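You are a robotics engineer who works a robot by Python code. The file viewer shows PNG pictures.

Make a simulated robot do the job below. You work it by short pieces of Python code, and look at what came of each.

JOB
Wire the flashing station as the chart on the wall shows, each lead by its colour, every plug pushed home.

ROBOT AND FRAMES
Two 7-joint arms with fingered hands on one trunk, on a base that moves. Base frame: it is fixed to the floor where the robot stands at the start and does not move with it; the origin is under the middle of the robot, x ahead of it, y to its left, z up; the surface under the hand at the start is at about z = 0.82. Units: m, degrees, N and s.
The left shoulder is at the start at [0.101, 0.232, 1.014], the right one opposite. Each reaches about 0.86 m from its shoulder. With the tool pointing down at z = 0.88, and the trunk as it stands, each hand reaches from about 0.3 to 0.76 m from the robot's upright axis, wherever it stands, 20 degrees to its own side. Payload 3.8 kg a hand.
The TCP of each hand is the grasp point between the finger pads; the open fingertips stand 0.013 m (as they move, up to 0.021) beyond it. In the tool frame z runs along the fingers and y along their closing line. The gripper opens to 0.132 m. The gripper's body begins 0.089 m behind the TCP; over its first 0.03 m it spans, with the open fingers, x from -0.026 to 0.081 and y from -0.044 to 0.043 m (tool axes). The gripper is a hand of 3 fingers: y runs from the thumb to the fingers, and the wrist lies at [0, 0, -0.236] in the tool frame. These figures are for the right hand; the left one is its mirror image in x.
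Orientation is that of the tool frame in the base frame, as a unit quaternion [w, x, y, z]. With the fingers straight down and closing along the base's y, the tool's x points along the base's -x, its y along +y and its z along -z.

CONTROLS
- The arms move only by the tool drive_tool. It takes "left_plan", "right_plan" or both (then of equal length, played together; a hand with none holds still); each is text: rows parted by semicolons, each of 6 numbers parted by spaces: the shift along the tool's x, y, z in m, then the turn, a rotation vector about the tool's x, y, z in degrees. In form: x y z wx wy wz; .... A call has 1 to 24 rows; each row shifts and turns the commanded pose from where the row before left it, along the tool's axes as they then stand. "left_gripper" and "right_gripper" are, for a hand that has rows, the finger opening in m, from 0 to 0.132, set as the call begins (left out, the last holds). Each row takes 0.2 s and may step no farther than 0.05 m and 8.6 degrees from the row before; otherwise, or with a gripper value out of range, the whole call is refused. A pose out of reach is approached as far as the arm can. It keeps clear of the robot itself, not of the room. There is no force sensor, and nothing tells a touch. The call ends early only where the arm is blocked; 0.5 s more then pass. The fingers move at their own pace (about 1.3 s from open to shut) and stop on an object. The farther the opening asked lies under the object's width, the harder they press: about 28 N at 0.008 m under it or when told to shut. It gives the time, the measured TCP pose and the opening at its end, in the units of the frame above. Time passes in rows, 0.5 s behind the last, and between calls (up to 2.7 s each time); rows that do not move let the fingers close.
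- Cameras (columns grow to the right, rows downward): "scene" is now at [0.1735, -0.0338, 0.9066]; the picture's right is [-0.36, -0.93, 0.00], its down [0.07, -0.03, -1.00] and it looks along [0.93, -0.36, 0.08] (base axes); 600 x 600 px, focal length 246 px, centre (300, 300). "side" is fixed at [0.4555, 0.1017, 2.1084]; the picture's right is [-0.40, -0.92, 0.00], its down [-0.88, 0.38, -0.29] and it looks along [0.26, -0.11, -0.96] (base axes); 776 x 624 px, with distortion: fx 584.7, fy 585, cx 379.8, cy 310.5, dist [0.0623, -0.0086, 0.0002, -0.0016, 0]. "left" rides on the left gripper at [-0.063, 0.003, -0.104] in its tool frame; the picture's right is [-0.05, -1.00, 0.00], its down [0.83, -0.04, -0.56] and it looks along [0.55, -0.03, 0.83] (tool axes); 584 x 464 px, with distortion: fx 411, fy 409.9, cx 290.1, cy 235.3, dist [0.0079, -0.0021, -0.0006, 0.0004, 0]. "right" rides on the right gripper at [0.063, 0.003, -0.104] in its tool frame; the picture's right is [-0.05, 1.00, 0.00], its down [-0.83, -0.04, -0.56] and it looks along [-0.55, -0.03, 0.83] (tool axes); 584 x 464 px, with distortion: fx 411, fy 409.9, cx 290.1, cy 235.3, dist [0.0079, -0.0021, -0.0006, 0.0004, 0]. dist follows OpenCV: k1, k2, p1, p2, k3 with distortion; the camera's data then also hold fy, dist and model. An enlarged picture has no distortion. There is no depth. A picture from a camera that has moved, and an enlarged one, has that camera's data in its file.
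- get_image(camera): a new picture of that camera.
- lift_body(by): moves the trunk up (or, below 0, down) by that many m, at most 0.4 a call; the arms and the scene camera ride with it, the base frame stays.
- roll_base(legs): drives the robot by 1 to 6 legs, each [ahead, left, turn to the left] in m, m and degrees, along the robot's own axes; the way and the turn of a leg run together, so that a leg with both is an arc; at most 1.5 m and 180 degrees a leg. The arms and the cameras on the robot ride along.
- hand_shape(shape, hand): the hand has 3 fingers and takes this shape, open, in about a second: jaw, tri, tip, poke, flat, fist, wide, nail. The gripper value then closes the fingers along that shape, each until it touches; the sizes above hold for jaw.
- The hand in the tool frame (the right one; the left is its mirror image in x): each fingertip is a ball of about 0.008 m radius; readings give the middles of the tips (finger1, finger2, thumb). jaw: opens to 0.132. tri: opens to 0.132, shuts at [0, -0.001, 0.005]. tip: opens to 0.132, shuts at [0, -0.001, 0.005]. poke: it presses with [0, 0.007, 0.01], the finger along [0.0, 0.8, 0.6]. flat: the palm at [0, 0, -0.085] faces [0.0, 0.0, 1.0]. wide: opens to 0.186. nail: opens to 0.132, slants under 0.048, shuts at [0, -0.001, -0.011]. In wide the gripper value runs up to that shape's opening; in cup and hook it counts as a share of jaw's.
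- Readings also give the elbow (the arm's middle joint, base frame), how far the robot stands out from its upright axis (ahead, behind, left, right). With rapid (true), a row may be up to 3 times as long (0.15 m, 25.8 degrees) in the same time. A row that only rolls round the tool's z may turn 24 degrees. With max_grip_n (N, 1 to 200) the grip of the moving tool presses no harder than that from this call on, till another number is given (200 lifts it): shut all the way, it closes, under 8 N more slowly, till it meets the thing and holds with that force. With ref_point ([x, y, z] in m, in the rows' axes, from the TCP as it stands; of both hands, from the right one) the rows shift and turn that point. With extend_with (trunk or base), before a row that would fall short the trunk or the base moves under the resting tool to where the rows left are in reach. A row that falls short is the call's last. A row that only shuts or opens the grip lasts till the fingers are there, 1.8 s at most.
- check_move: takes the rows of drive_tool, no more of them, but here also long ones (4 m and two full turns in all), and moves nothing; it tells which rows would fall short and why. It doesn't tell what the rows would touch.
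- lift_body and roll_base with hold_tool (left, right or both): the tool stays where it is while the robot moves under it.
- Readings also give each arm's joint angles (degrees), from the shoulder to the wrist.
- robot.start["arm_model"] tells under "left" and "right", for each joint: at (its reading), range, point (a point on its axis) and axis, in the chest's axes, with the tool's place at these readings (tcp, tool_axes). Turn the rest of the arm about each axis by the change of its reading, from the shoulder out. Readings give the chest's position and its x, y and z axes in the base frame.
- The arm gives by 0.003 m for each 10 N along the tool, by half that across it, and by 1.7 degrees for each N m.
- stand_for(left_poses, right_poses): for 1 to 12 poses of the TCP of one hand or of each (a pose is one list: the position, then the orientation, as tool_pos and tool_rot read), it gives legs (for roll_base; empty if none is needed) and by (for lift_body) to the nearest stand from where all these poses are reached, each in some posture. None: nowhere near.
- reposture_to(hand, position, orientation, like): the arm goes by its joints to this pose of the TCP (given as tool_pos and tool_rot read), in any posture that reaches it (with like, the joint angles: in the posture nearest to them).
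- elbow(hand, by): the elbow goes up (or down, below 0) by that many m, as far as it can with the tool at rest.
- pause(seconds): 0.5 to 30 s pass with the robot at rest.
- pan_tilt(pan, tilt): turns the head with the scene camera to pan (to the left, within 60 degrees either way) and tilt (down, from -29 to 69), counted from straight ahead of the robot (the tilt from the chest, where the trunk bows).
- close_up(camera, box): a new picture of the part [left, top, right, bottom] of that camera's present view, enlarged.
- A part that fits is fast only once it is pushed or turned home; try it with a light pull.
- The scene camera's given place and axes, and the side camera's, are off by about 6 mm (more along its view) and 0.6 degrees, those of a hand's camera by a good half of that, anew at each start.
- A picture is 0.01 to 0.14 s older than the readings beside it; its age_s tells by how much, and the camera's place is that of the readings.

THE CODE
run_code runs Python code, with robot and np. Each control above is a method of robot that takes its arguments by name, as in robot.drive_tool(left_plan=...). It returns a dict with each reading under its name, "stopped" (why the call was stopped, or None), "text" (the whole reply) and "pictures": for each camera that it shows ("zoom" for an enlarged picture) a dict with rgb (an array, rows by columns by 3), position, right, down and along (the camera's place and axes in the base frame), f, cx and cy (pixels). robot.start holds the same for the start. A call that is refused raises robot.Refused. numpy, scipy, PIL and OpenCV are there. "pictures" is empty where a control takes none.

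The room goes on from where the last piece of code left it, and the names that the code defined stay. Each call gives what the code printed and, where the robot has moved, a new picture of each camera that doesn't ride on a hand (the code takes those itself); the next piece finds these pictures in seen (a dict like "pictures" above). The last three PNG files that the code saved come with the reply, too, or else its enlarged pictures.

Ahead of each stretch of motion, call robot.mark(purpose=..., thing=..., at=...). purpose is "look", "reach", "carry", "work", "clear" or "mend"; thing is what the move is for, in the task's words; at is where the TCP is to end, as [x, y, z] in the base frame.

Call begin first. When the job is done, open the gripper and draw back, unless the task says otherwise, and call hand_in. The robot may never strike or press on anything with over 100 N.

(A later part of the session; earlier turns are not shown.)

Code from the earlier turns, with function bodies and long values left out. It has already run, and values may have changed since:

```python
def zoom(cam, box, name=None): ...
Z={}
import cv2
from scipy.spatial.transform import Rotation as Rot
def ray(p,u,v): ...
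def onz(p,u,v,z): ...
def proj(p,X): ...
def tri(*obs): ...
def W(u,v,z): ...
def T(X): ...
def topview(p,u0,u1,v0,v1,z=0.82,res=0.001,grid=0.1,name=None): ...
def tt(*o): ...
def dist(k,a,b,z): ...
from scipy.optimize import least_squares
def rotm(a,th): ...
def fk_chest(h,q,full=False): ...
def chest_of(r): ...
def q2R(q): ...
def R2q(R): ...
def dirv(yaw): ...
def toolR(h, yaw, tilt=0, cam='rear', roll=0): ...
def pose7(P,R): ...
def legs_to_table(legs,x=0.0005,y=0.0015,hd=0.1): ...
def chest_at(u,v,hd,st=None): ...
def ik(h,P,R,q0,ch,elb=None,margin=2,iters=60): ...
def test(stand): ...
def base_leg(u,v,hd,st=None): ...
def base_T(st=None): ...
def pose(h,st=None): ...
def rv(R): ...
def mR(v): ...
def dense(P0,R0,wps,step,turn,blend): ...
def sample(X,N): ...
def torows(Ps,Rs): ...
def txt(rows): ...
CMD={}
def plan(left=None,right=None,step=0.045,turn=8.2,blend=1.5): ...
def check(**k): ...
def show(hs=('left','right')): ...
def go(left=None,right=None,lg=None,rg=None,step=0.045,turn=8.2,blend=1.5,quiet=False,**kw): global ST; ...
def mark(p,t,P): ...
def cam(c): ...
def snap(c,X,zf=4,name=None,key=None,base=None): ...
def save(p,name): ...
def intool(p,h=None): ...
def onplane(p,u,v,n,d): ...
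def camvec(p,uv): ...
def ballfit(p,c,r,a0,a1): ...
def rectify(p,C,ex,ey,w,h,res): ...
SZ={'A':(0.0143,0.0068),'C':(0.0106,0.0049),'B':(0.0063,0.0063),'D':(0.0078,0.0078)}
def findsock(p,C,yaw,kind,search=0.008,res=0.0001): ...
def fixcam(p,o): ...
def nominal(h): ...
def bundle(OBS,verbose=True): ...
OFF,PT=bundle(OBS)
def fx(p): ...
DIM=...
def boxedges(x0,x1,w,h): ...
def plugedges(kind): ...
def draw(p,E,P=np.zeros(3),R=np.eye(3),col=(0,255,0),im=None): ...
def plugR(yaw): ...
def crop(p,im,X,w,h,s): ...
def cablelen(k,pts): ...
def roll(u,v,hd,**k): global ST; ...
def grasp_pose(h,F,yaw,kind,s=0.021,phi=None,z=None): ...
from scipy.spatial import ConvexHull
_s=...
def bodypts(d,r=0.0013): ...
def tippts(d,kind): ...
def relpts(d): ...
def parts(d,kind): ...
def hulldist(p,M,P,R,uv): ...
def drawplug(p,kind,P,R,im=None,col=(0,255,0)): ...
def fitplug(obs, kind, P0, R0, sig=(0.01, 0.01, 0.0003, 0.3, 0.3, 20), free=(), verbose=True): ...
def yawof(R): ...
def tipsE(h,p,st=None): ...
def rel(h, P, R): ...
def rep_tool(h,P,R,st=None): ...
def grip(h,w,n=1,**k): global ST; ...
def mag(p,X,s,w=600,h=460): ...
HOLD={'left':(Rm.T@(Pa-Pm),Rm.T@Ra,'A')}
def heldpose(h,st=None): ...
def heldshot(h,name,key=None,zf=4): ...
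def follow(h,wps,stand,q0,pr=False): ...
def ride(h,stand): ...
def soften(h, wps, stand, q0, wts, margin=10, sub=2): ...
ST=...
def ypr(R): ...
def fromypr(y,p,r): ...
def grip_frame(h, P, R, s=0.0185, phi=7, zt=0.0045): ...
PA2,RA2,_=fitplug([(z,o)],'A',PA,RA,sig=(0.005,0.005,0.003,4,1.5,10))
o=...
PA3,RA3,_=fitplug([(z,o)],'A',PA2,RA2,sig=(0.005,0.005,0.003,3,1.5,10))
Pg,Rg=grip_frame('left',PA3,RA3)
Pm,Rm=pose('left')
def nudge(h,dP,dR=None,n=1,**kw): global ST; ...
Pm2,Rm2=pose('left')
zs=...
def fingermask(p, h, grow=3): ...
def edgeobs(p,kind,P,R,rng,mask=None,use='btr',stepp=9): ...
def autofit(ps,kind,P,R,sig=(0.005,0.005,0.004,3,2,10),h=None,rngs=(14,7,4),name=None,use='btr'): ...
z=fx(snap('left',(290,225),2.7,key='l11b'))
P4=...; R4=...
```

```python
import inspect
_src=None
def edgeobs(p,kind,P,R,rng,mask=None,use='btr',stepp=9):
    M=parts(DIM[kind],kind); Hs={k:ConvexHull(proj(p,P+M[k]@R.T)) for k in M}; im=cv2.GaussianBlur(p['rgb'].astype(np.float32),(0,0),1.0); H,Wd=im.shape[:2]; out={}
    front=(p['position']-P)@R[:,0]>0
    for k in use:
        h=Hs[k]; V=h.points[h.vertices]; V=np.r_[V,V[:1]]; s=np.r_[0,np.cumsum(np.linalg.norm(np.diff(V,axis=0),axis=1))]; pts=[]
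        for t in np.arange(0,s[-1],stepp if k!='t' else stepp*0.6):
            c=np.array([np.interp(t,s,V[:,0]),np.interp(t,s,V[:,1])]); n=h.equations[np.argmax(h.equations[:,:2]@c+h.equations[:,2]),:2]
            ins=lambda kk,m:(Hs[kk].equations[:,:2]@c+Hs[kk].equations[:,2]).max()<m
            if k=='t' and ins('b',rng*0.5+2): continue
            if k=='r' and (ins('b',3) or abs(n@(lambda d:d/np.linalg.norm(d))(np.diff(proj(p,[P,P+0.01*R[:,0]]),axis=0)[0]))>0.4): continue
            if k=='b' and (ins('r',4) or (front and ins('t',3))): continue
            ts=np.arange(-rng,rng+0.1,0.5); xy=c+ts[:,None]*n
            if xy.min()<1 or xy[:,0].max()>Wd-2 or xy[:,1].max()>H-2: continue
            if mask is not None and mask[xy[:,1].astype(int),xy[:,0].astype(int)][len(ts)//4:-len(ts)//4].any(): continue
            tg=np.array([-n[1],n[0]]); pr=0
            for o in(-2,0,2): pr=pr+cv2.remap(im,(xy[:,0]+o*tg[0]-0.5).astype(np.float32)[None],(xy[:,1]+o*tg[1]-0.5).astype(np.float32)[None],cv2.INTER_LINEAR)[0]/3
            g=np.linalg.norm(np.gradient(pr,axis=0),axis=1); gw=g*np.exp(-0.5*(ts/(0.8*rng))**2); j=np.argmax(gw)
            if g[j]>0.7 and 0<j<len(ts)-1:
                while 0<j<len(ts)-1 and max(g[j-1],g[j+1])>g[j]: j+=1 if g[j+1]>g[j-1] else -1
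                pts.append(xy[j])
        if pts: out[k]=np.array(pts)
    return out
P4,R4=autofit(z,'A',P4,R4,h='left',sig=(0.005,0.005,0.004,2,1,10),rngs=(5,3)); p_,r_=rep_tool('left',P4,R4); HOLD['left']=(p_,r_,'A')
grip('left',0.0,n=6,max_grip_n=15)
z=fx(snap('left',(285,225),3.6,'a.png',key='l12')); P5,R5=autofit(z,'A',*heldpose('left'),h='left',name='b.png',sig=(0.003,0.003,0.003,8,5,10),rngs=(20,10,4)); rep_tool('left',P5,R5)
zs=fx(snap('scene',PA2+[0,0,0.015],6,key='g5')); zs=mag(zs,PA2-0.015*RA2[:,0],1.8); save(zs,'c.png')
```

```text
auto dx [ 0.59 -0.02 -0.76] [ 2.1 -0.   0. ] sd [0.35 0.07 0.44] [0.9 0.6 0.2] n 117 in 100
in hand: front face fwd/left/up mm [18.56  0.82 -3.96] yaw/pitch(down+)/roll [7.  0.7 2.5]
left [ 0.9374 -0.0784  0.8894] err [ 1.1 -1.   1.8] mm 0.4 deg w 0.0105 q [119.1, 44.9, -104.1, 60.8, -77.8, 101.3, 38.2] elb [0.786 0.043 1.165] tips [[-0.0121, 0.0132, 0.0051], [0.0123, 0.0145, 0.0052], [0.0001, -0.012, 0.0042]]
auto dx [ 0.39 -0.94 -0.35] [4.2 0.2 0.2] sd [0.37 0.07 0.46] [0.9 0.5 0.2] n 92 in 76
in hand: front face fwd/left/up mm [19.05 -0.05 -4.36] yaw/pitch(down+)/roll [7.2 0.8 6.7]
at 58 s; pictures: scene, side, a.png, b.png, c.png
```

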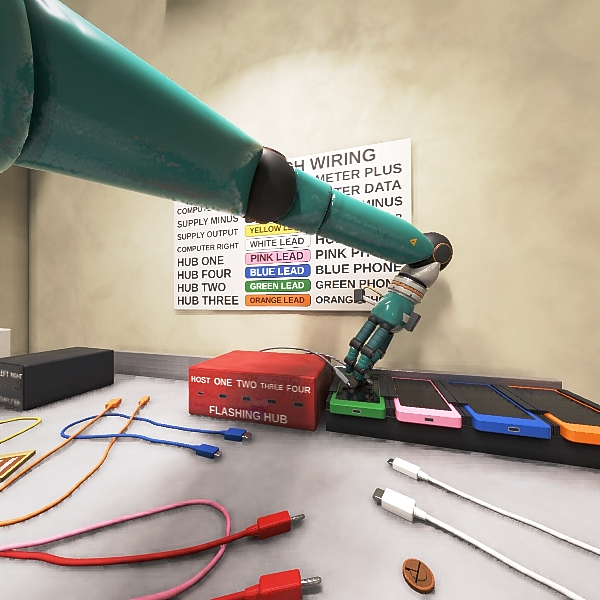

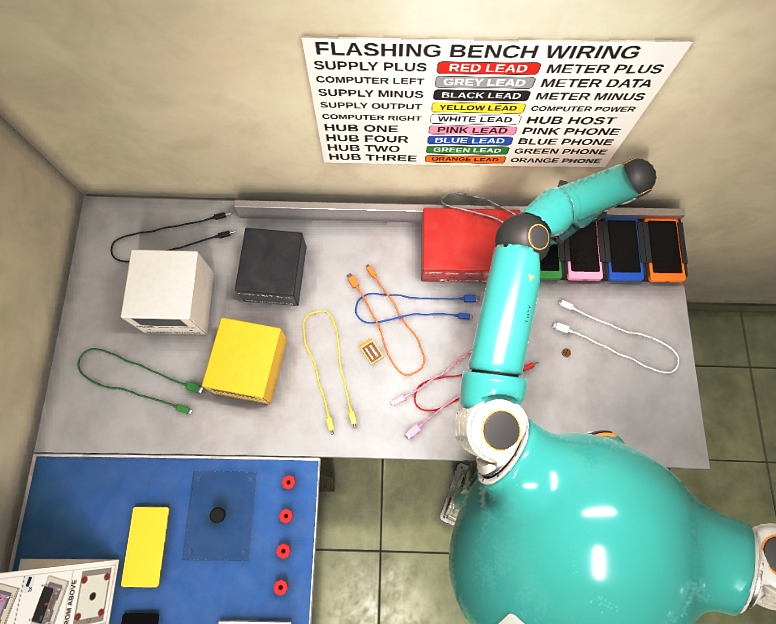

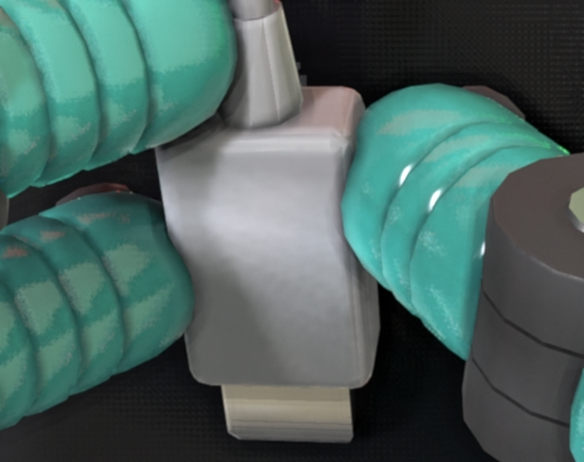

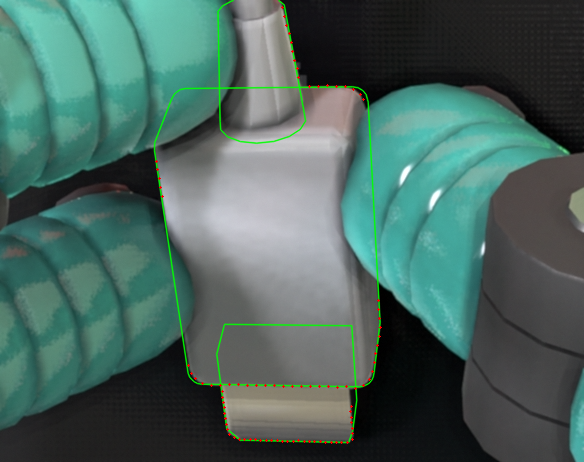

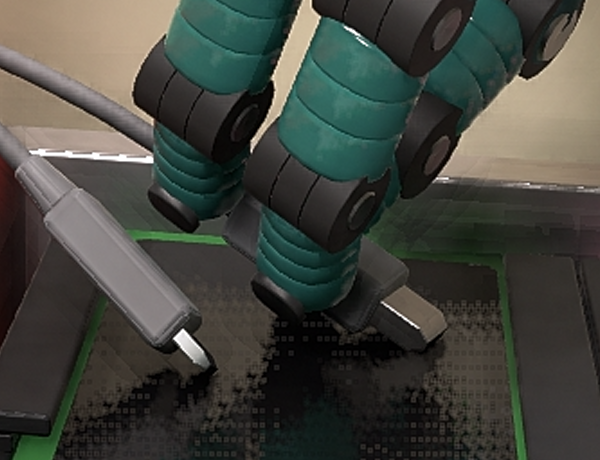

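```python
p_,r_=rep_tool('left',P5,R5); HOLD['left']=(p_,r_,'A')
def tcp_for(h,P,R):
    p,r,k=HOLD[h]; Rt=R@r.T; return P-Rt@p,Rt
SYAW={'cleft':-3.8,'cright':-3.8,'cpow':-3.8,'mdata':-9.3,'mplus':-9.3,'mminus':-9.3}
print('comp yaw',np.degrees(np.arctan2(*(T(PT['cpow']-PT['cright'])[:2]*[-1,1]))),'meter yaw',np.degrees(np.arctan2(*(T(PT['mdata']-PT['mminus'])[:2]*[-1,1]))))
def pre(h,s,gap,up=0):
    R=plugR(SYAW.get(s,0)); return tcp_for(h,PT[s]-(DIM[HOLD[h][2]]['Lt']+gap)*R[:,0]+[0,0,up],R)
Pc,Rc=CMD['left']; Pi,Ri=pre('left','cleft',0.010,0.085)
mark('carry','grey lead, large plug',pre('left','cleft',0.003)[0])
Lw=[(Pc-0.03*Rc[:,2],Rc,0.02),(W(0.90,-0.03,1.03),toolR('left',-95,0)),(W(0.82,0.22,1.08),toolR('left',-45,6)),(W(0.745,0.46,1.03),Ri),(Pi,Ri)]
r=check(left=Lw+[pre('left','cleft',0.0)],step=0.04)
if 'every row is in reach' in r['text']:
    go(left=Lw,step=0.04,blend=2)
    save(cam('left'),'a.png'); z=fx(snap('left',(285,225),3.6,key='l13')); P5,R5=autofit(z,'A',*heldpose('left'),h='left',name='b.png',sig=(0.003,0.003,0.003,8,5,10),rngs=(20,10,4)); rep_tool('left',P5,R5)
```

```text
in hand: front face fwd/left/up mm [19.05 -0.05 -4.36] yaw/pitch(down+)/roll [7.2 0.8 6.7]
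comp yaw -4.312373960788918 meter yaw -9.71802398238593
N 26 every row is in reach
left fingertips at the last pose, as now bent (base frame): [[0.882, 0.18, 0.862], [0.9, 0.164, 0.862], [0.907, 0.194, 0.861]]
rows 24 clock 63.1
left [0.7292 0.545  0.9503] err [ 0.2 -1.7 -0.9] mm 0.2 deg w 0.0095 q [112.6, 143.3, -104.3, 70.5, -68.5, 91.2, 53.1] elb [0.472 0.415 1.184] tips [[-0.0121, 0.0132, 0.0051], [0.0117, 0.0156, 0.0051], [-0.0003, -0.0103, 0.0043]]
auto dx [ 0.37 -0.29  0.25] [ 0.8 -0.7 -0. ] sd [0.5  0.14 0.59] [0.9 0.5 0.2] n 92 in 71
in hand: front face fwd/left/up mm [19.46 -0.32 -4.15] yaw/pitch(down+)/roll [7.1 0.1 7.5]
at 63 s; pictures: scene, side, a.png, b.png
```

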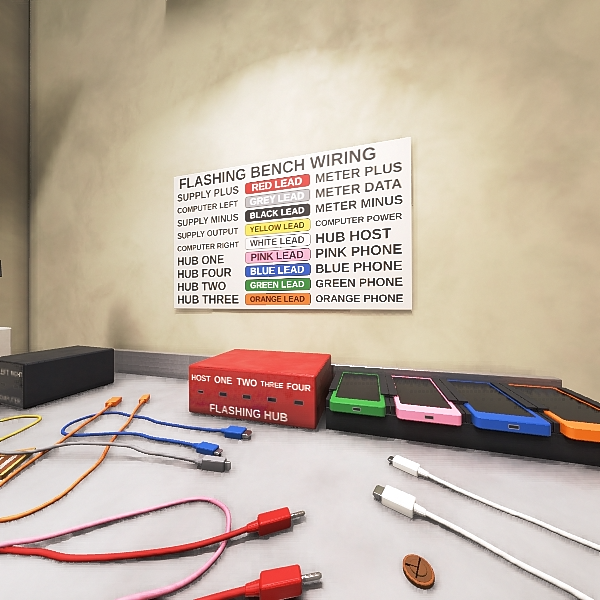

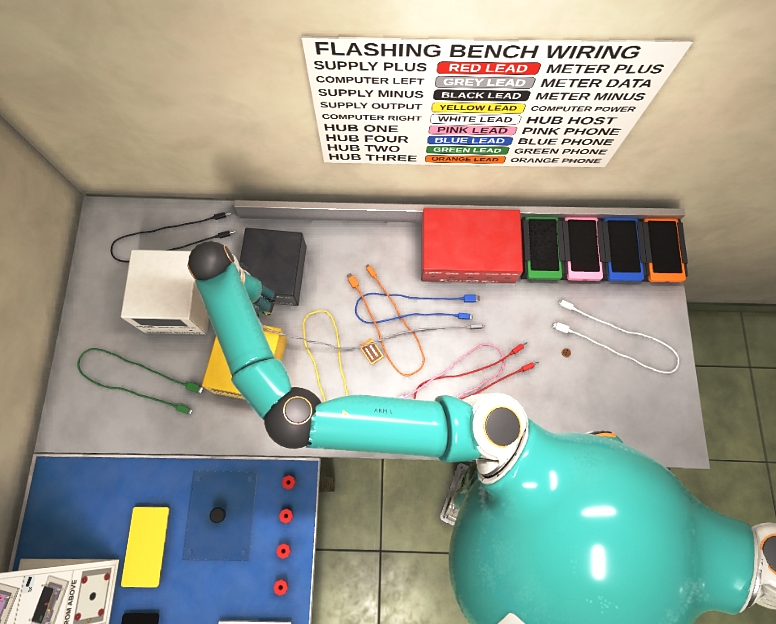

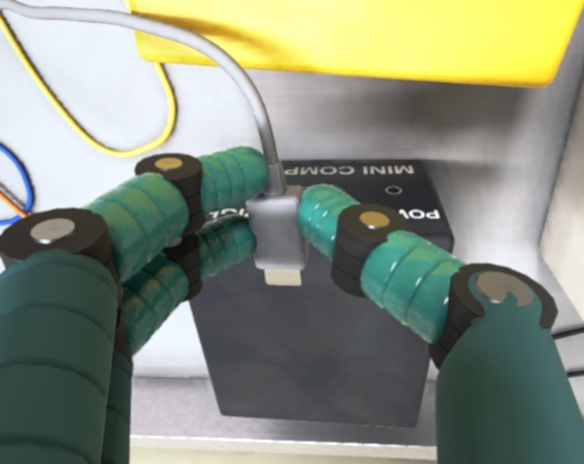

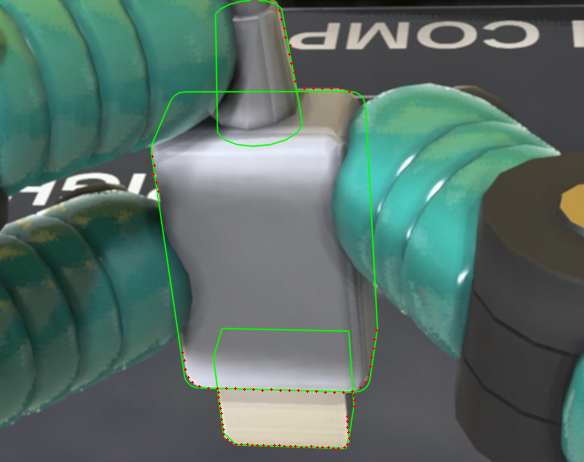

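```python
p_,r_=rep_tool('left',P5,R5); HOLD['left']=(p_,r_,'A')
for k in ('cleft','cright','cpow'): SYAW[k]=-4.2
for k in ('mdata','mplus','mminus'): SYAW[k]=-9.5
KIND={'host':'C','one':'A','two':'A','three':'A','four':'A','pgreen':'C','ppink':'C','pblue':'C','porange':'C','cleft':'A','cright':'A','cpow':'D','mdata':'C','mplus':'B','mminus':'B','splus':'B','sminus':'B','sout':'D'}
zz=fx(snap('left',PT['cpow'],5)); uv,X,sc,im=findsock(zz,PT['cpow'],-4.2,'D'); print('cpow seen off',(T(X-PT['cpow'])*1000).round(1),sc)
ST=robot.pan_tilt(pan=45.8,tilt=0)
Pi,Ri=pre('left','cleft',0.007)
mark('carry','grey lead, large plug',Pi)
go(left=[(Pi+[0,0,0.02],Ri,0.022),(Pi,Ri,0.012)],blend=1)
save(cam('left'),'a.png')
z=fx(snap('left',(285,250),3.2,'b.png',key='l14'))
zs=fx(snap('scene',PT['cleft']-0.015*dirv(-4)+[0,0,0.008],6,key='g6')); zs=mag(zs,PT['cleft']-0.018*dirv(-4)+[0,0,0.008],2); save(zs,'c.png')
```

```text
in hand: front face fwd/left/up mm [19.46 -0.32 -4.15] yaw/pitch(down+)/roll [7.1 0.1 7.5]
cpow seen off [0.1 1.2 0.3] 1.23914635181427
rows 6 clock 65.8
left [0.7325 0.5456 0.867 ] err [ 0.7 -1.6  0.9] mm 0.1 deg w 0.0095 q [113.9, 139.7, -121.5, 70.3, -61.8, 77.4, 49.7] elb [0.491 0.42  1.175] tips [[-0.0121, 0.0132, 0.0051], [0.0117, 0.0156, 0.0051], [-0.0003, -0.0103, 0.0043]]
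at 66 s; pictures: scene, side, a.png, b.png, c.png
```

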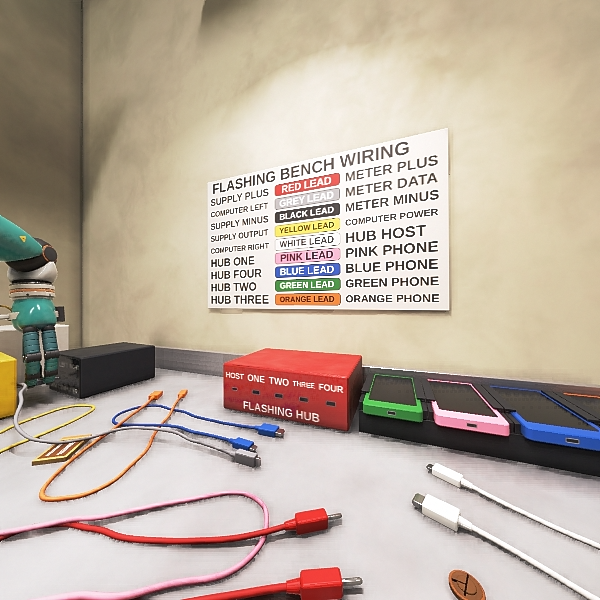

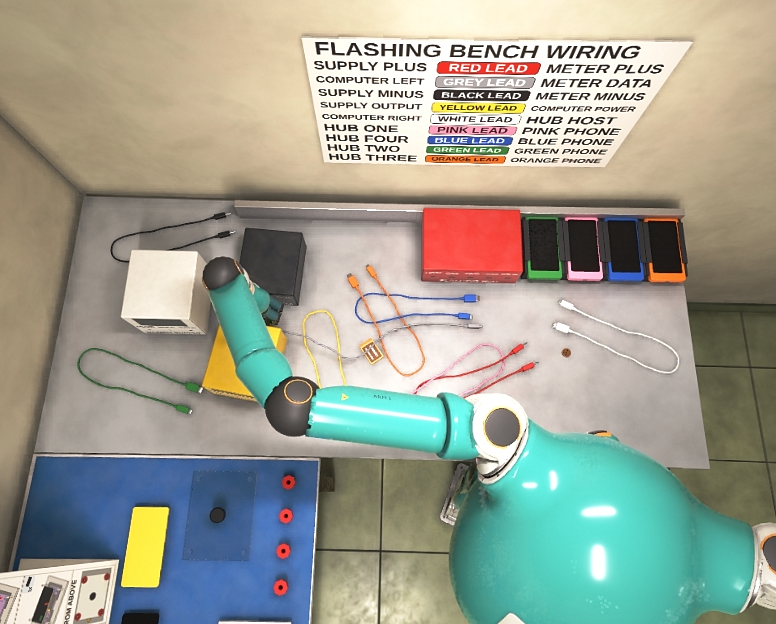

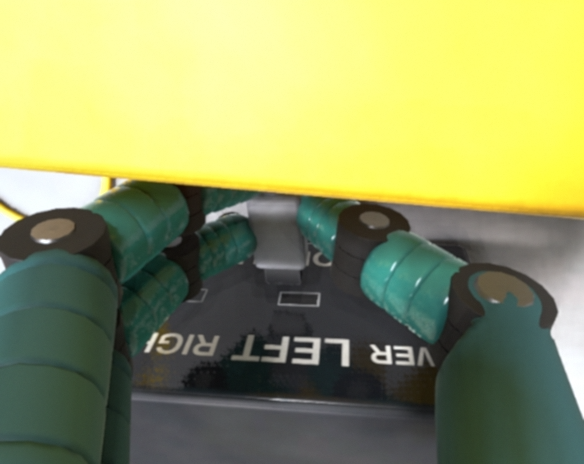

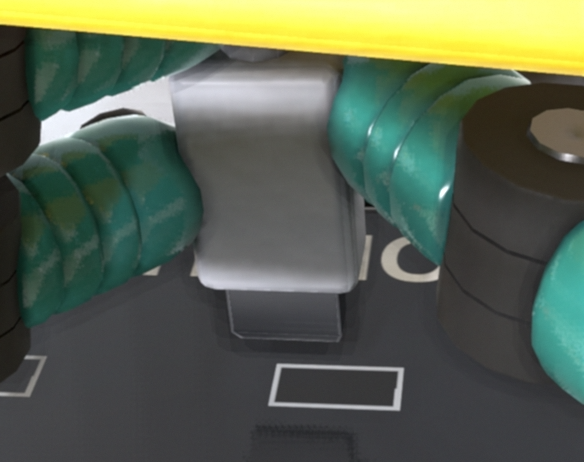

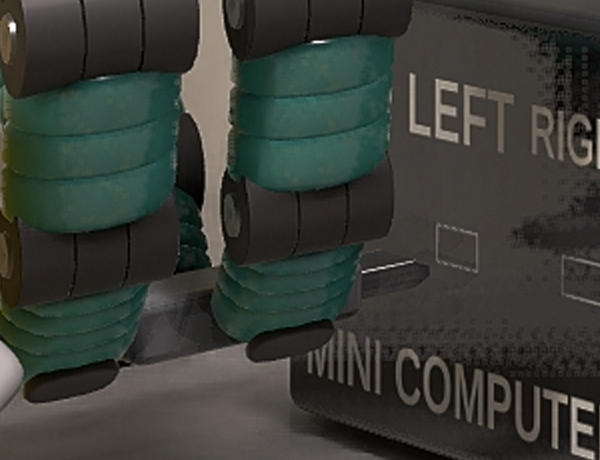

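```python
def tipend(P,R,kind): return P+DIM[kind]['Lt']*R[:,0]
def shiftcam(p,X,uv):
    q=dict(p); d=np.array(uv)-proj(p,X); q['cx']=p['cx']+d[0]; q['cy']=p['cy']+d[1]; return q
def relrep(h,P,R,S,s):
    Rs=plugR(SYAW.get(s,0)); d=Rs.T@(S-tipend(P,R,HOLD[h][2])); e=Rot.from_matrix(Rs.T@R).as_euler('ZYX',degrees=True)
    print('socket from tip: ahead/left/up mm',(d*1000).round(2),'plug yaw/pitch/roll',e.round(1)); return d
mask_use=None
P6,R6=autofit(z,'A',*heldpose('left'),h='left',name='a.png',sig=(0.0006,0.0006,0.0005,2,1.5,3),rngs=(8,4)); rep_tool('left',P6,R6)
uv,X,sc,im=findsock(z,PT['cleft'],-4.2,'A'); print(uv,(T(X-PT['cleft'])*1000).round(1),sc)
tp=tipend(P6,R6,'A'); print(proj(zs,tp))
zs2=shiftcam(zs,tp,(428,270)); S,e=tri((z,*uv),(zs2,457,249)); print(e,(T(S-PT['cleft'])*1000).round(1)); d=relrep('left',P6,R6,S,'cleft')
def sockE(kind):
    w,h=SZ[kind]
    if kind in 'AC': c=[(0,-w/2,-h/2),(0,w/2,-h/2),(0,w/2,h/2),(0,-w/2,h/2),(0,-w/2,-h/2)]
    else: c=[(0,w/2*np.cos(t),w/2*np.sin(t)) for t in np.linspace(0,2*np.pi,25)]
    return np.array(list(zip(c[:-1],c[1:])))
Rs=plugR(-4.2)
for nm,pp in (('b.png',z),('c.png',zs2)):
    im=drawplug(pp,'A',P6,R6); im=draw(pp,sockE('A'),S,Rs,(255,0,0),im); im=draw(pp,sockE('A'),S-0.042*Rs[:,1],Rs,(255,0,0),im); save(im,nm)
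```

```text
auto dx [ 0.01 -0.08 -0.26] [-0.   0.5 -0.5] sd [0.29 0.11 0.35] [1.  0.5 0.4] n 73 in 59
in hand: front face fwd/left/up mm [19.48 -0.37 -4.41] yaw/pitch(down+)/roll [6.7 0.7 7.5]
[337.0174 386.6271] [0.2 3.2 1.4] 1.3553842306137085
[400.7678 257.249 ]
[6.378685465618728e-05, 6.378685465607423e-05] [-0.3  3.3  1.9]
socket from tip: ahead/left/up mm [5.56 4.97 1.41] plug yaw/pitch/roll [-0.4  0.6 -0.1]
at 66 s; pictures: a.png, b.png, c.png
```

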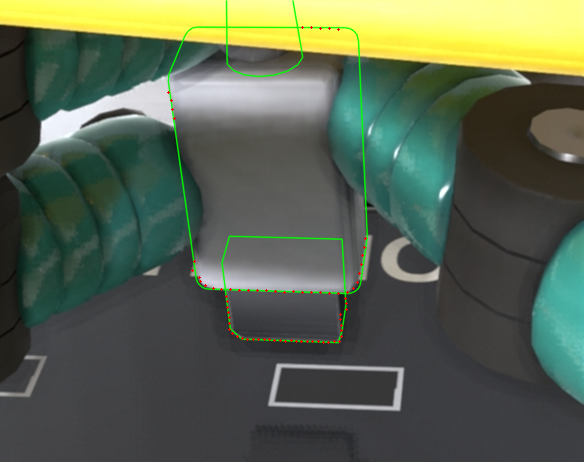

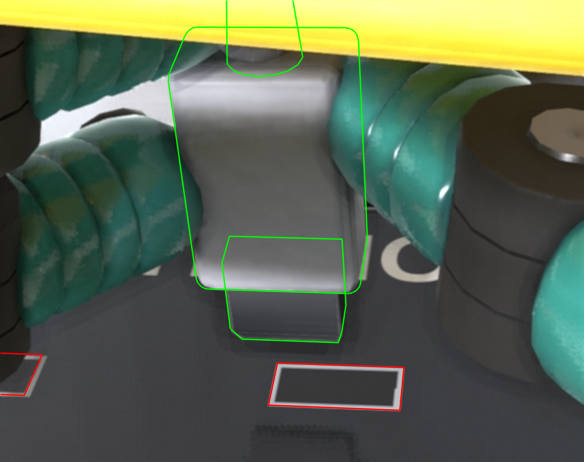

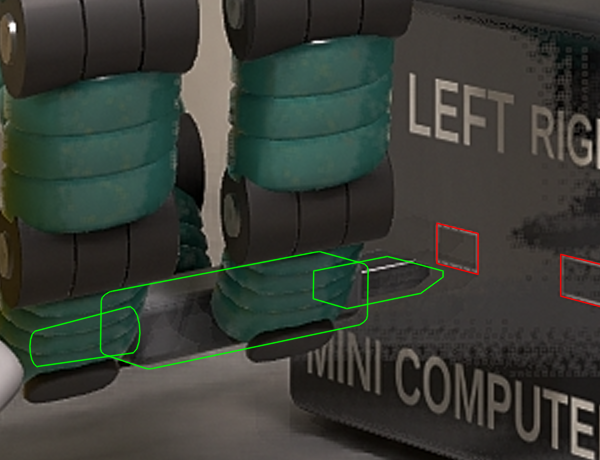

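```python
def alignto(p,kind,P,R,o):
    M=parts(DIM[kind],kind)
    def sh(x): q=dict(p); q['cx']=p['cx']+x[0]; q['cy']=p['cy']+x[1]; return q
    f=least_squares(lambda x:np.r_[np.concatenate([hulldist(sh(x),M[k],P,R,uv) for k,uv in o.items()]),x*0.01],[0,0.]); print('shift',f.x.round(1),f.fun[:-2].round(1)); return sh(f.x)
zs2=alignto(zs,'A',P6,R6,{'t':[(429,270),(405,289),(375,297),(372,257)],'b':[(150,364),(235,346),(200,268)]})
S,e=tri((z,*uv),(zs2,457,249)); print(e,(T(S-PT['cleft'])*1000).round(1)); d=relrep('left',P6,R6,S,'cleft')
# scale from the neighbour's rim
o_,r_=ray(z,*uv)
f=least_squares(lambda t:proj(z,o_+r_*t[0]+Rs@[0,-0.042+0.00715,0.0])[0]-38.5,[0.14]); S2=o_+r_*f.x[0]; relrep('left',P6,R6,S2,'cleft')
im=drawplug(zs2,'A',P6,R6); im=draw(zs2,sockE('A'),S,Rs,(255,0,0),im); save(im,'a.png')
```

```text
shift [11.4 10.6] [ 1.8 -1.8 -0.4 -2.3  0.4  0.3  1.2]
[0.00035514463370350607, 0.0003551446337035369] [1.3 2.9 0.8]
socket from tip: ahead/left/up mm [7.19 4.7  0.29] plug yaw/pitch/roll [-0.4  0.6 -0.1]
socket from tip: ahead/left/up mm [ 7.4   4.66 -0.44] plug yaw/pitch/roll [-0.4  0.6 -0.1]
at 66 s; pictures: a.png
```

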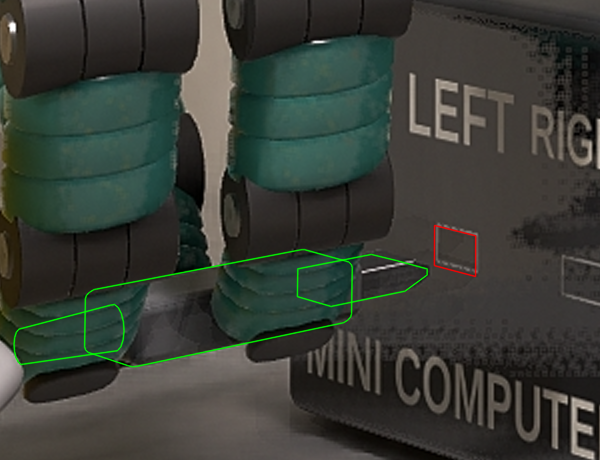

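```python
p_,r_=rep_tool('left',P6,R6); HOLD['left']=(p_,r_,'A')
mark('work','grey lead into COMPUTER LEFT',pre('left','cleft',-0.010)[0])
nudge('left',Rs@[0.006,0.0047,0.0],n=2); show(('left',))
def look2(h,s,zf=4.5,key='lk',scene=True):
    P,R=heldpose(h); b=fx(cam(h)); z=fx(snap(h,proj(b,tipend(P,R,HOLD[h][2])-0.002*R[:,0]),zf,'a.png',key=key)); zs=None
    if scene:
        X=tipend(P,R,HOLD[h][2])-0.008*R[:,0]; zs=mag(fx(snap('scene',X,6,key=key+'s')),X,3); save(zs,'b.png')
    return z,zs
z,zs=look2('left','cleft')
```

```text
in hand: front face fwd/left/up mm [19.48 -0.37 -4.41] yaw/pitch(down+)/roll [6.7 0.7 7.5]
left [0.7402 0.55   0.8649] err [ 2.1 -1.4 -1.2] mm 0.2 deg w 0.0095 q [115.1, 137.7, -123.2, 67.0, -60.8, 77.8, 48.3] elb [0.503 0.42  1.173] tips [[-0.0121, 0.0132, 0.0051], [0.0117, 0.0156, 0.0051], [-0.0003, -0.0103, 0.0043]]
at 66 s; pictures: scene, side, a.png, b.png
```

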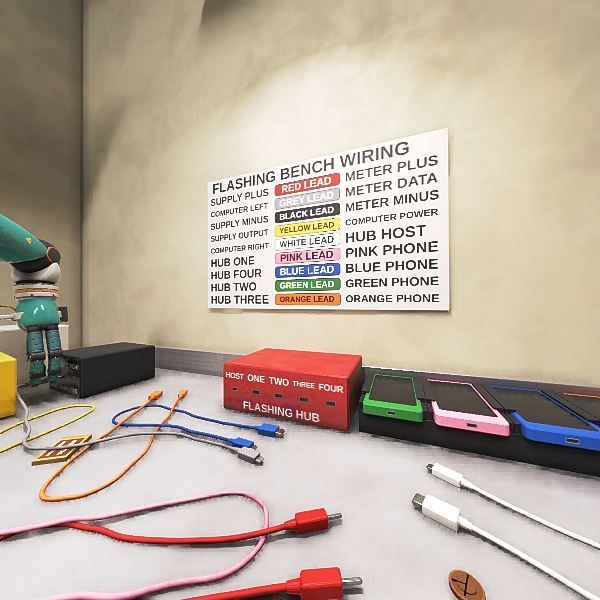

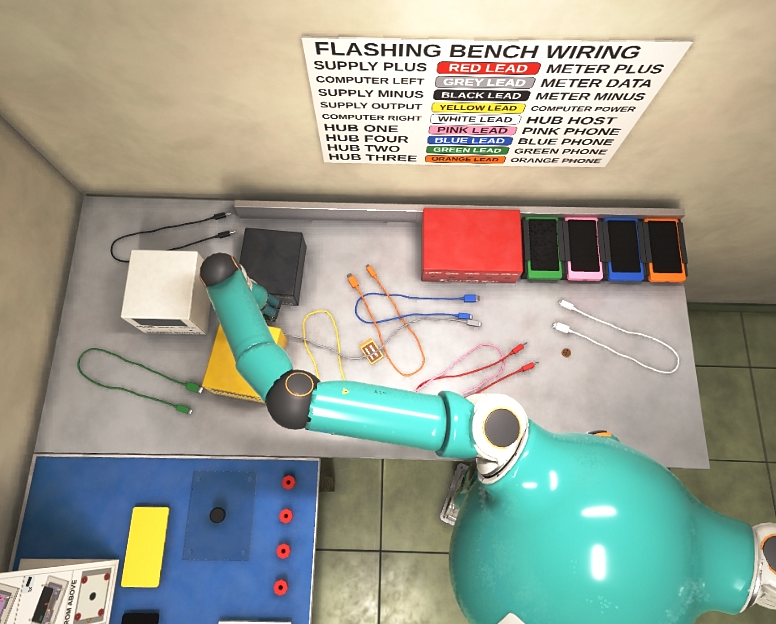

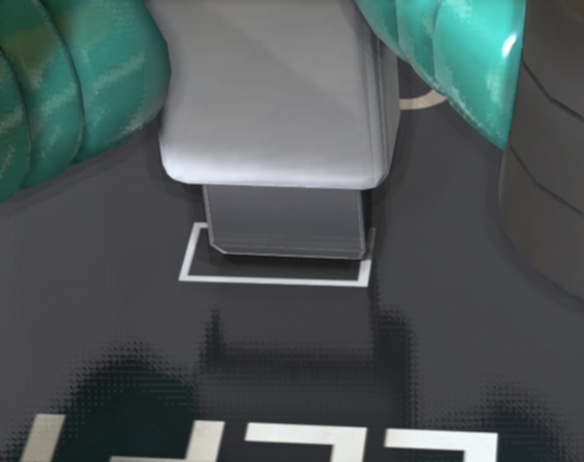

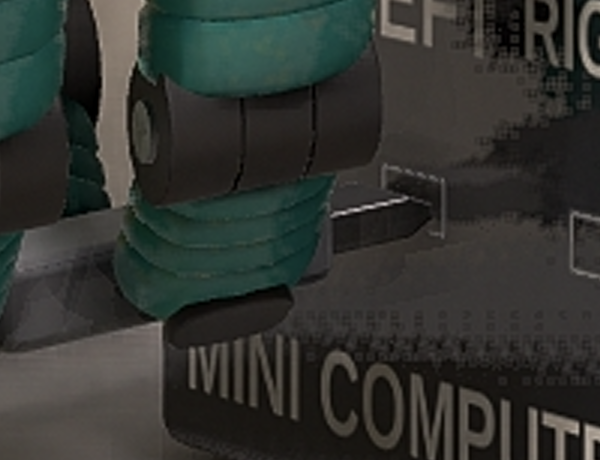

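```python
def path_rel(h,ds,**kw):
    global ST
    Pc,Rc=CMD.get(h) or pose(h); Ps=Pc+np.cumsum(np.r_[[np.zeros(3)],ds],axis=0); Rs_=np.array([Rc]*len(Ps))
    ST=robot.drive_tool(**{h+'_plan':txt(torows(Ps,Rs_))},**kw); CMD[h]=(Ps[-1],Rc)
    if ST['stopped']: print('STOPPED',ST['stopped']); CMD.pop(h)
path_rel('left',[Rs@[0.001,-0.0007,0],Rs@[0.003,0,0],Rs@[0.003,0,0]]); show(('left',))
z,zs=look2('left','cleft')
```

```text
left [0.7426 0.5486 0.8652] err [-2.5 -1.6 -0.9] mm 0.4 deg w 0.0094 q [115.4, 136.7, -123.7, 66.1, -60.4, 77.9, 48.4] elb [0.509 0.418 1.173] tips [[-0.0121, 0.0132, 0.0051], [0.0117, 0.0156, 0.0051], [-0.0003, -0.0103, 0.0043]]
at 67 s; pictures: scene, side, a.png, b.png
```

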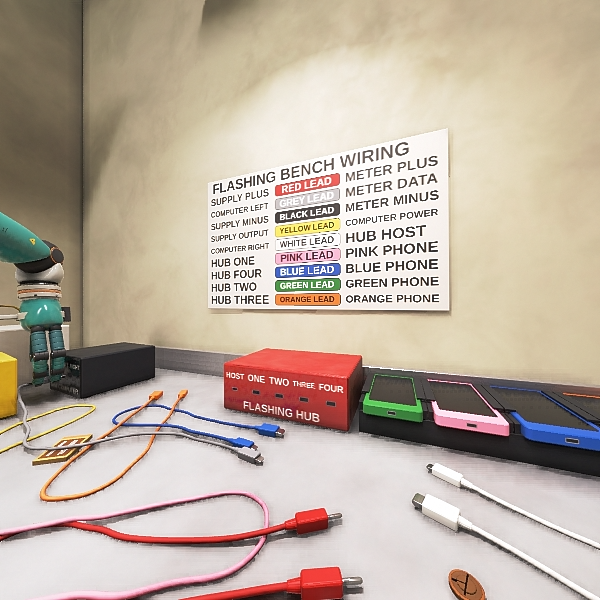

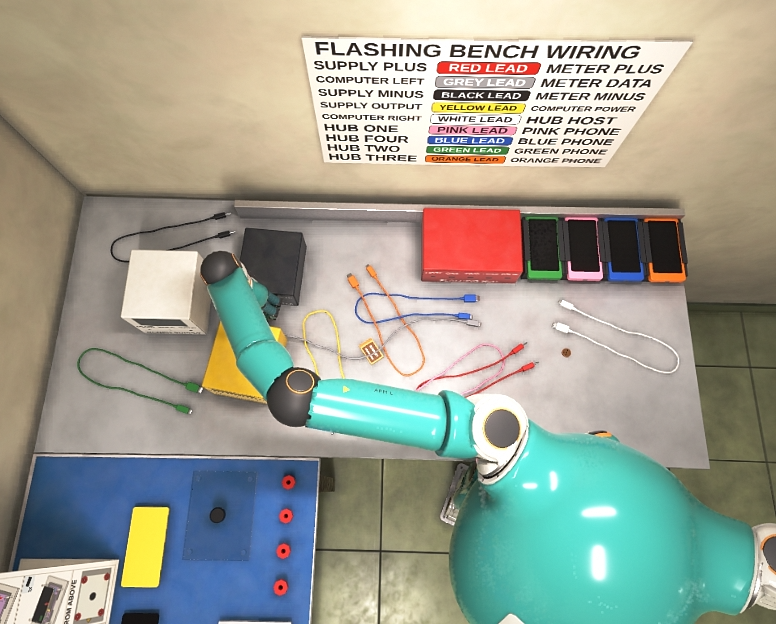

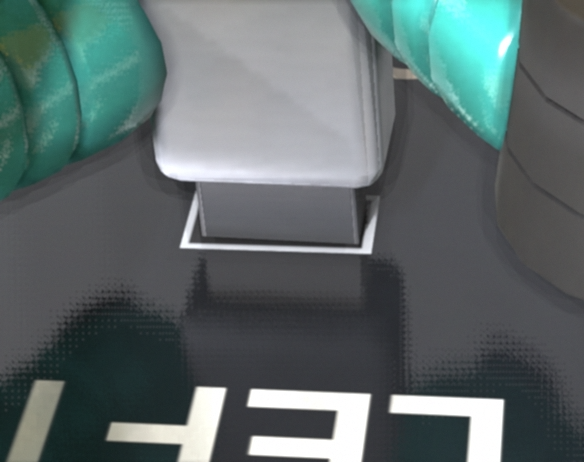

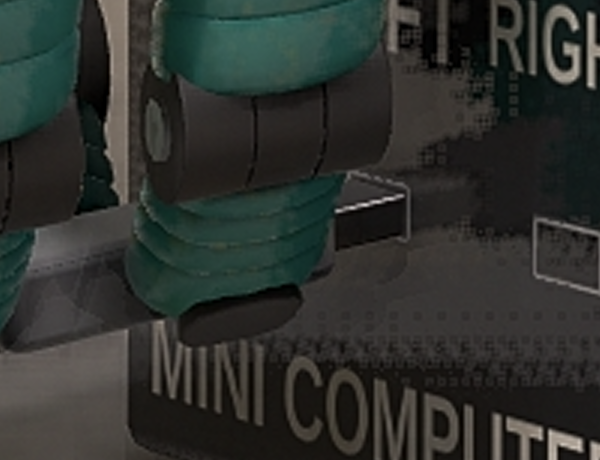

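```python
def shift_between(k,box,prev=None):
    a=fx(Z[k]); b=fx(dict(zoom('side',box),cam='side')); return a,b
a,b=shift_between('e',[190,220,320,350])
def tshift(a,b,r):
    x0,y0,x1,y1=r; A=cv2.cvtColor(a['rgb'],cv2.COLOR_RGB2GRAY).astype(np.float32); B=cv2.cvtColor(b['rgb'],cv2.COLOR_RGB2GRAY).astype(np.float32)
    g=lambda I:np.hypot(cv2.Sobel(cv2.GaussianBlur(I,(0,0),1.2),-1,1,0),cv2.Sobel(cv2.GaussianBlur(I,(0,0),1.2),-1,0,1))
    m=cv2.matchTemplate(g(B),g(A)[y0:y1,x0:x1],cv2.TM_CCOEFF_NORMED); j,i=np.unravel_index(m.argmax(),m.shape); return i-x0,j-y0,round(float(m.max()),2)
print('computer back right',tshift(a,b,(560,30,650,150)),'front right',tshift(a,b,(545,330,620,425)))
save(np.hstack([a['rgb'][:,250:],b['rgb'][:,250:]]),'a.png')
P7,R7=autofit(z,'A',*heldpose('left'),h='left',sig=(0.001,0.001,0.0005,2,1.5,3),rngs=(8,4),use='b'); rep_tool('left',P7,R7)
print(ST['chest position'],ST['robot x, y, heading'])
```

```text
computer back right (np.int64(0), np.int64(0), 0.99) front right (np.int64(0), np.int64(0), 0.97)
auto dx [ 0.04 -0.49 -0.14] [-0.6 -0.  -0.9] sd [0.37 0.12 0.43] [1.3 1.5 1.2] n 38 in 30
in hand: front face fwd/left/up mm [19.57 -0.82 -4.62] yaw/pitch(down+)/roll [5.8 0.8 6.9]
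[0.2639, -0.2231, 1.1021] [0.2445, -0.1966, -49.3]
at 67 s; pictures: a.png
```

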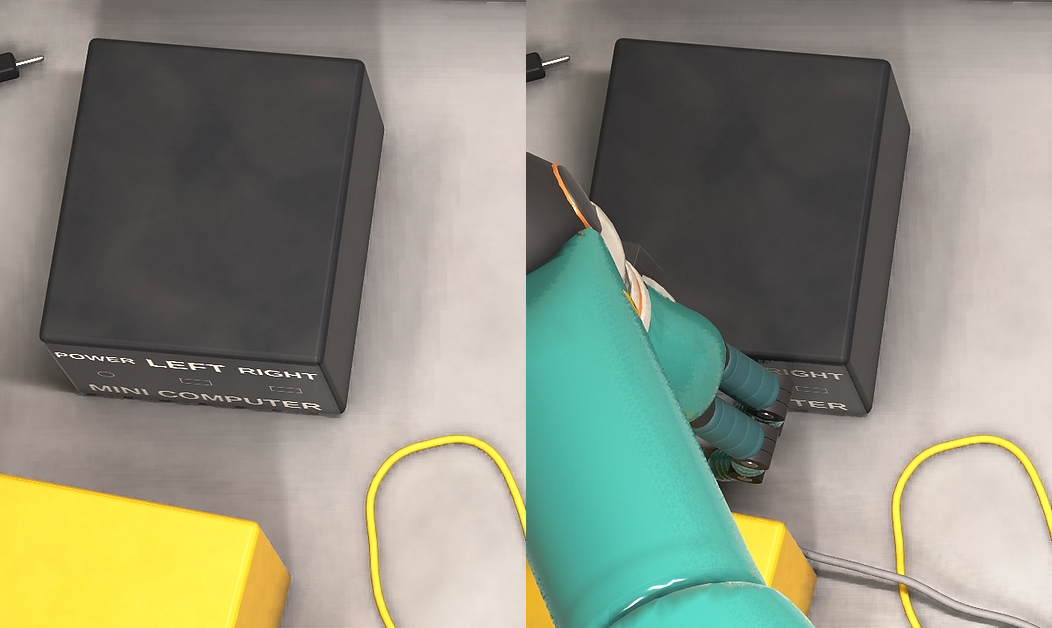

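```python
path_rel('left',[Rs@[0.0025,-0.0002,0],Rs@[0.0025,0,0]]); show(('left',))
z,zs=look2('left','cleft')
a,b=shift_between('e',[190,220,320,350]); print('computer',tshift(a,b,(560,30,650,150)))
```

```text
left [0.7453 0.5493 0.8648] err [-4.7 -0.3 -1.3] mm 0.7 deg w 0.0094 q [115.6, 136.0, -124.2, 65.3, -60.0, 78.0, 48.3] elb [0.511 0.415 1.173] tips [[-0.0121, 0.0132, 0.0051], [0.0117, 0.0156, 0.0051], [-0.0003, -0.0103, 0.0043]]
computer (np.int64(0), np.int64(0), 0.99)
at 68 s; pictures: scene, side, a.png, b.png
```

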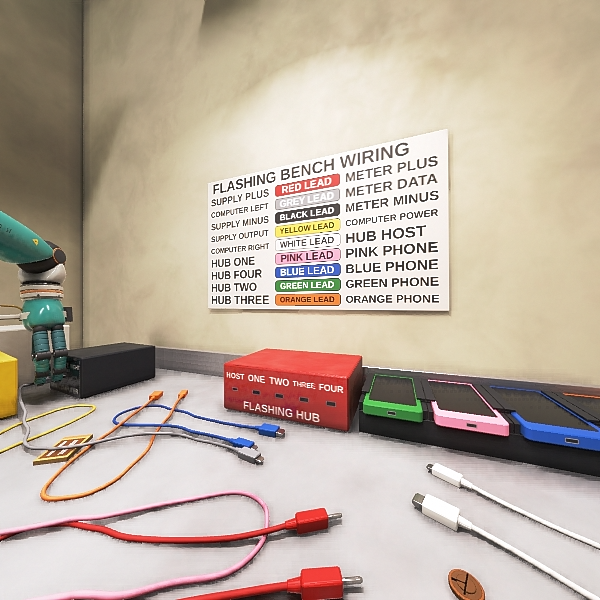

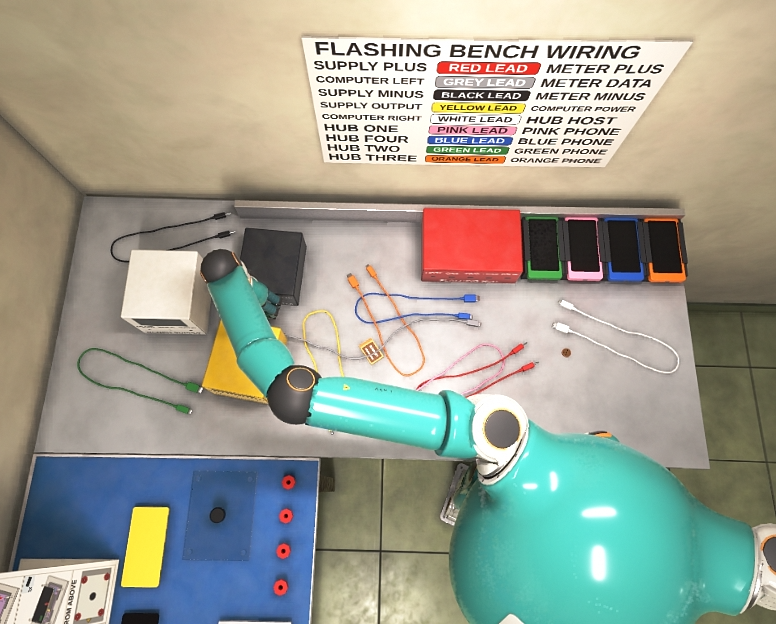

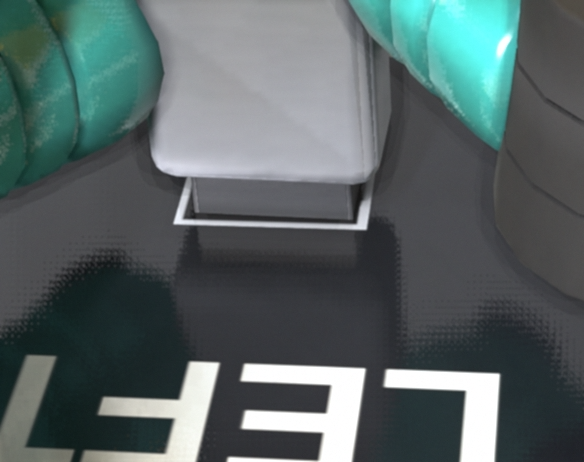

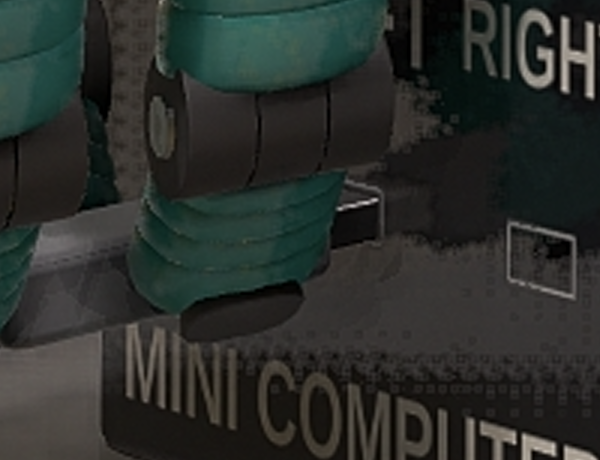

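```python
def fkw(h,q,st=None):
    cp,cR=chest_of(st or ST); P,R=fk_chest(h,q); return cp+cR@P,cR@R
qs=[[113.9,139.7,-121.5,70.3,-61.8,77.4,49.7],[115.1,137.7,-123.2,67.0,-60.8,77.8,48.3],[115.4,136.7,-123.7,66.1,-60.4,77.9,48.4],ST['left_joint angles']]
F0=fkw('left',qs[0])
for q in qs:
    P,R=fkw('left',q); print((Rs.T@(P-F0[0])*1000).round(1),np.degrees(Rs.T@rv(R@F0[1].T)).round(2))
print(ST['chest position'],ST['chest axes'])
def gapfit(z,h,kind,uvs,P=None,R=None):
    # uvs: points on the rim's outer top edge; the socket is taken to lie on the plug's axis
    if P is None: P,R=heldpose(h,z['st'])
    w,hh=SZ[kind]
    def res(x):
        C=P+R@[x[0],0,hh/2]; a,b=proj(z,[C-0.005*R[:,1],C+0.005*R[:,1]]); n=np.array([a[1]-b[1],b[0]-a[0]]); n/=np.linalg.norm(n); return (np.array(uvs)-a)@n
    f=least_squares(res,[0.003],x_scale=1e-3); print('gap mm',round(f.x[0]*1000,2),f.fun.round(1)); return f.x[0]
P7,R7=autofit(z,'A',*heldpose('left'),h='left',sig=(0.001,0.001,0.0003,2,1.5,3),rngs=(10,4),use='b'); rep_tool('left',P7,R7)
gapfit(z,'left','A',[(175,224),(366,230)],P7,R7);
```

```text
[0. 0. 0.] [-0. -0.  0.]
[ 6.8  5.7 -1. ] [-0.06  0.15 -0.07]
[11.7  5.4 -1.2] [-0.08  0.34 -0.  ]
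[14.2  5.9 -1.5] [-0.12  0.52  0.09]
[0.2634, -0.223, 1.1021] [[0.595, -0.6965, -0.4011], [0.7605, 0.6493, 0.0006], [0.2601, -0.3054, 0.916]]
auto dx [-0.4   0.33 -0.02] [ 0.4 -0.1 -0.3] sd [0.27 0.13 0.29] [1.4 1.5 1.3] n 35 in 29
in hand: front face fwd/left/up mm [19.04 -0.08 -4.39] yaw/pitch(down+)/roll [6.4 0.6 7.9]
gap mm 5.14 [ 1.3 -1.2]
at 68 s; pictures: none, as the robot has not moved
```

```python
path_rel('left',[Rs@[0.0025,-0.0003,0],Rs@[0.0025,0,0]]); show(('left',))
P,R=fkw('left',ST['left_joint angles']); print((Rs.T@(P-F0[0])*1000).round(1),np.degrees(Rs.T@rv(R@F0[1].T)).round(2))
z,zs=look2('left','cleft')
a,b=shift_between('e',[190,220,320,350]); print('computer',tshift(a,b,(560,30,650,150)))
```

```text
left [0.7495 0.5482 0.8649] err [-5.5 -0.7 -1.2] mm 0.8 deg w 0.0093 q [115.9, 135.1, -124.7, 64.5, -59.6, 78.0, 48.3] elb [0.517 0.416 1.172] tips [[-0.0121, 0.0132, 0.0051], [0.0117, 0.0156, 0.0051], [-0.0003, -0.0103, 0.0043]]
[18.9  5.4 -1.7] [-0.1   0.59  0.06]
computer (np.int64(0), np.int64(0), 0.99)
at 69 s; pictures: scene, side, a.png, b.png
```

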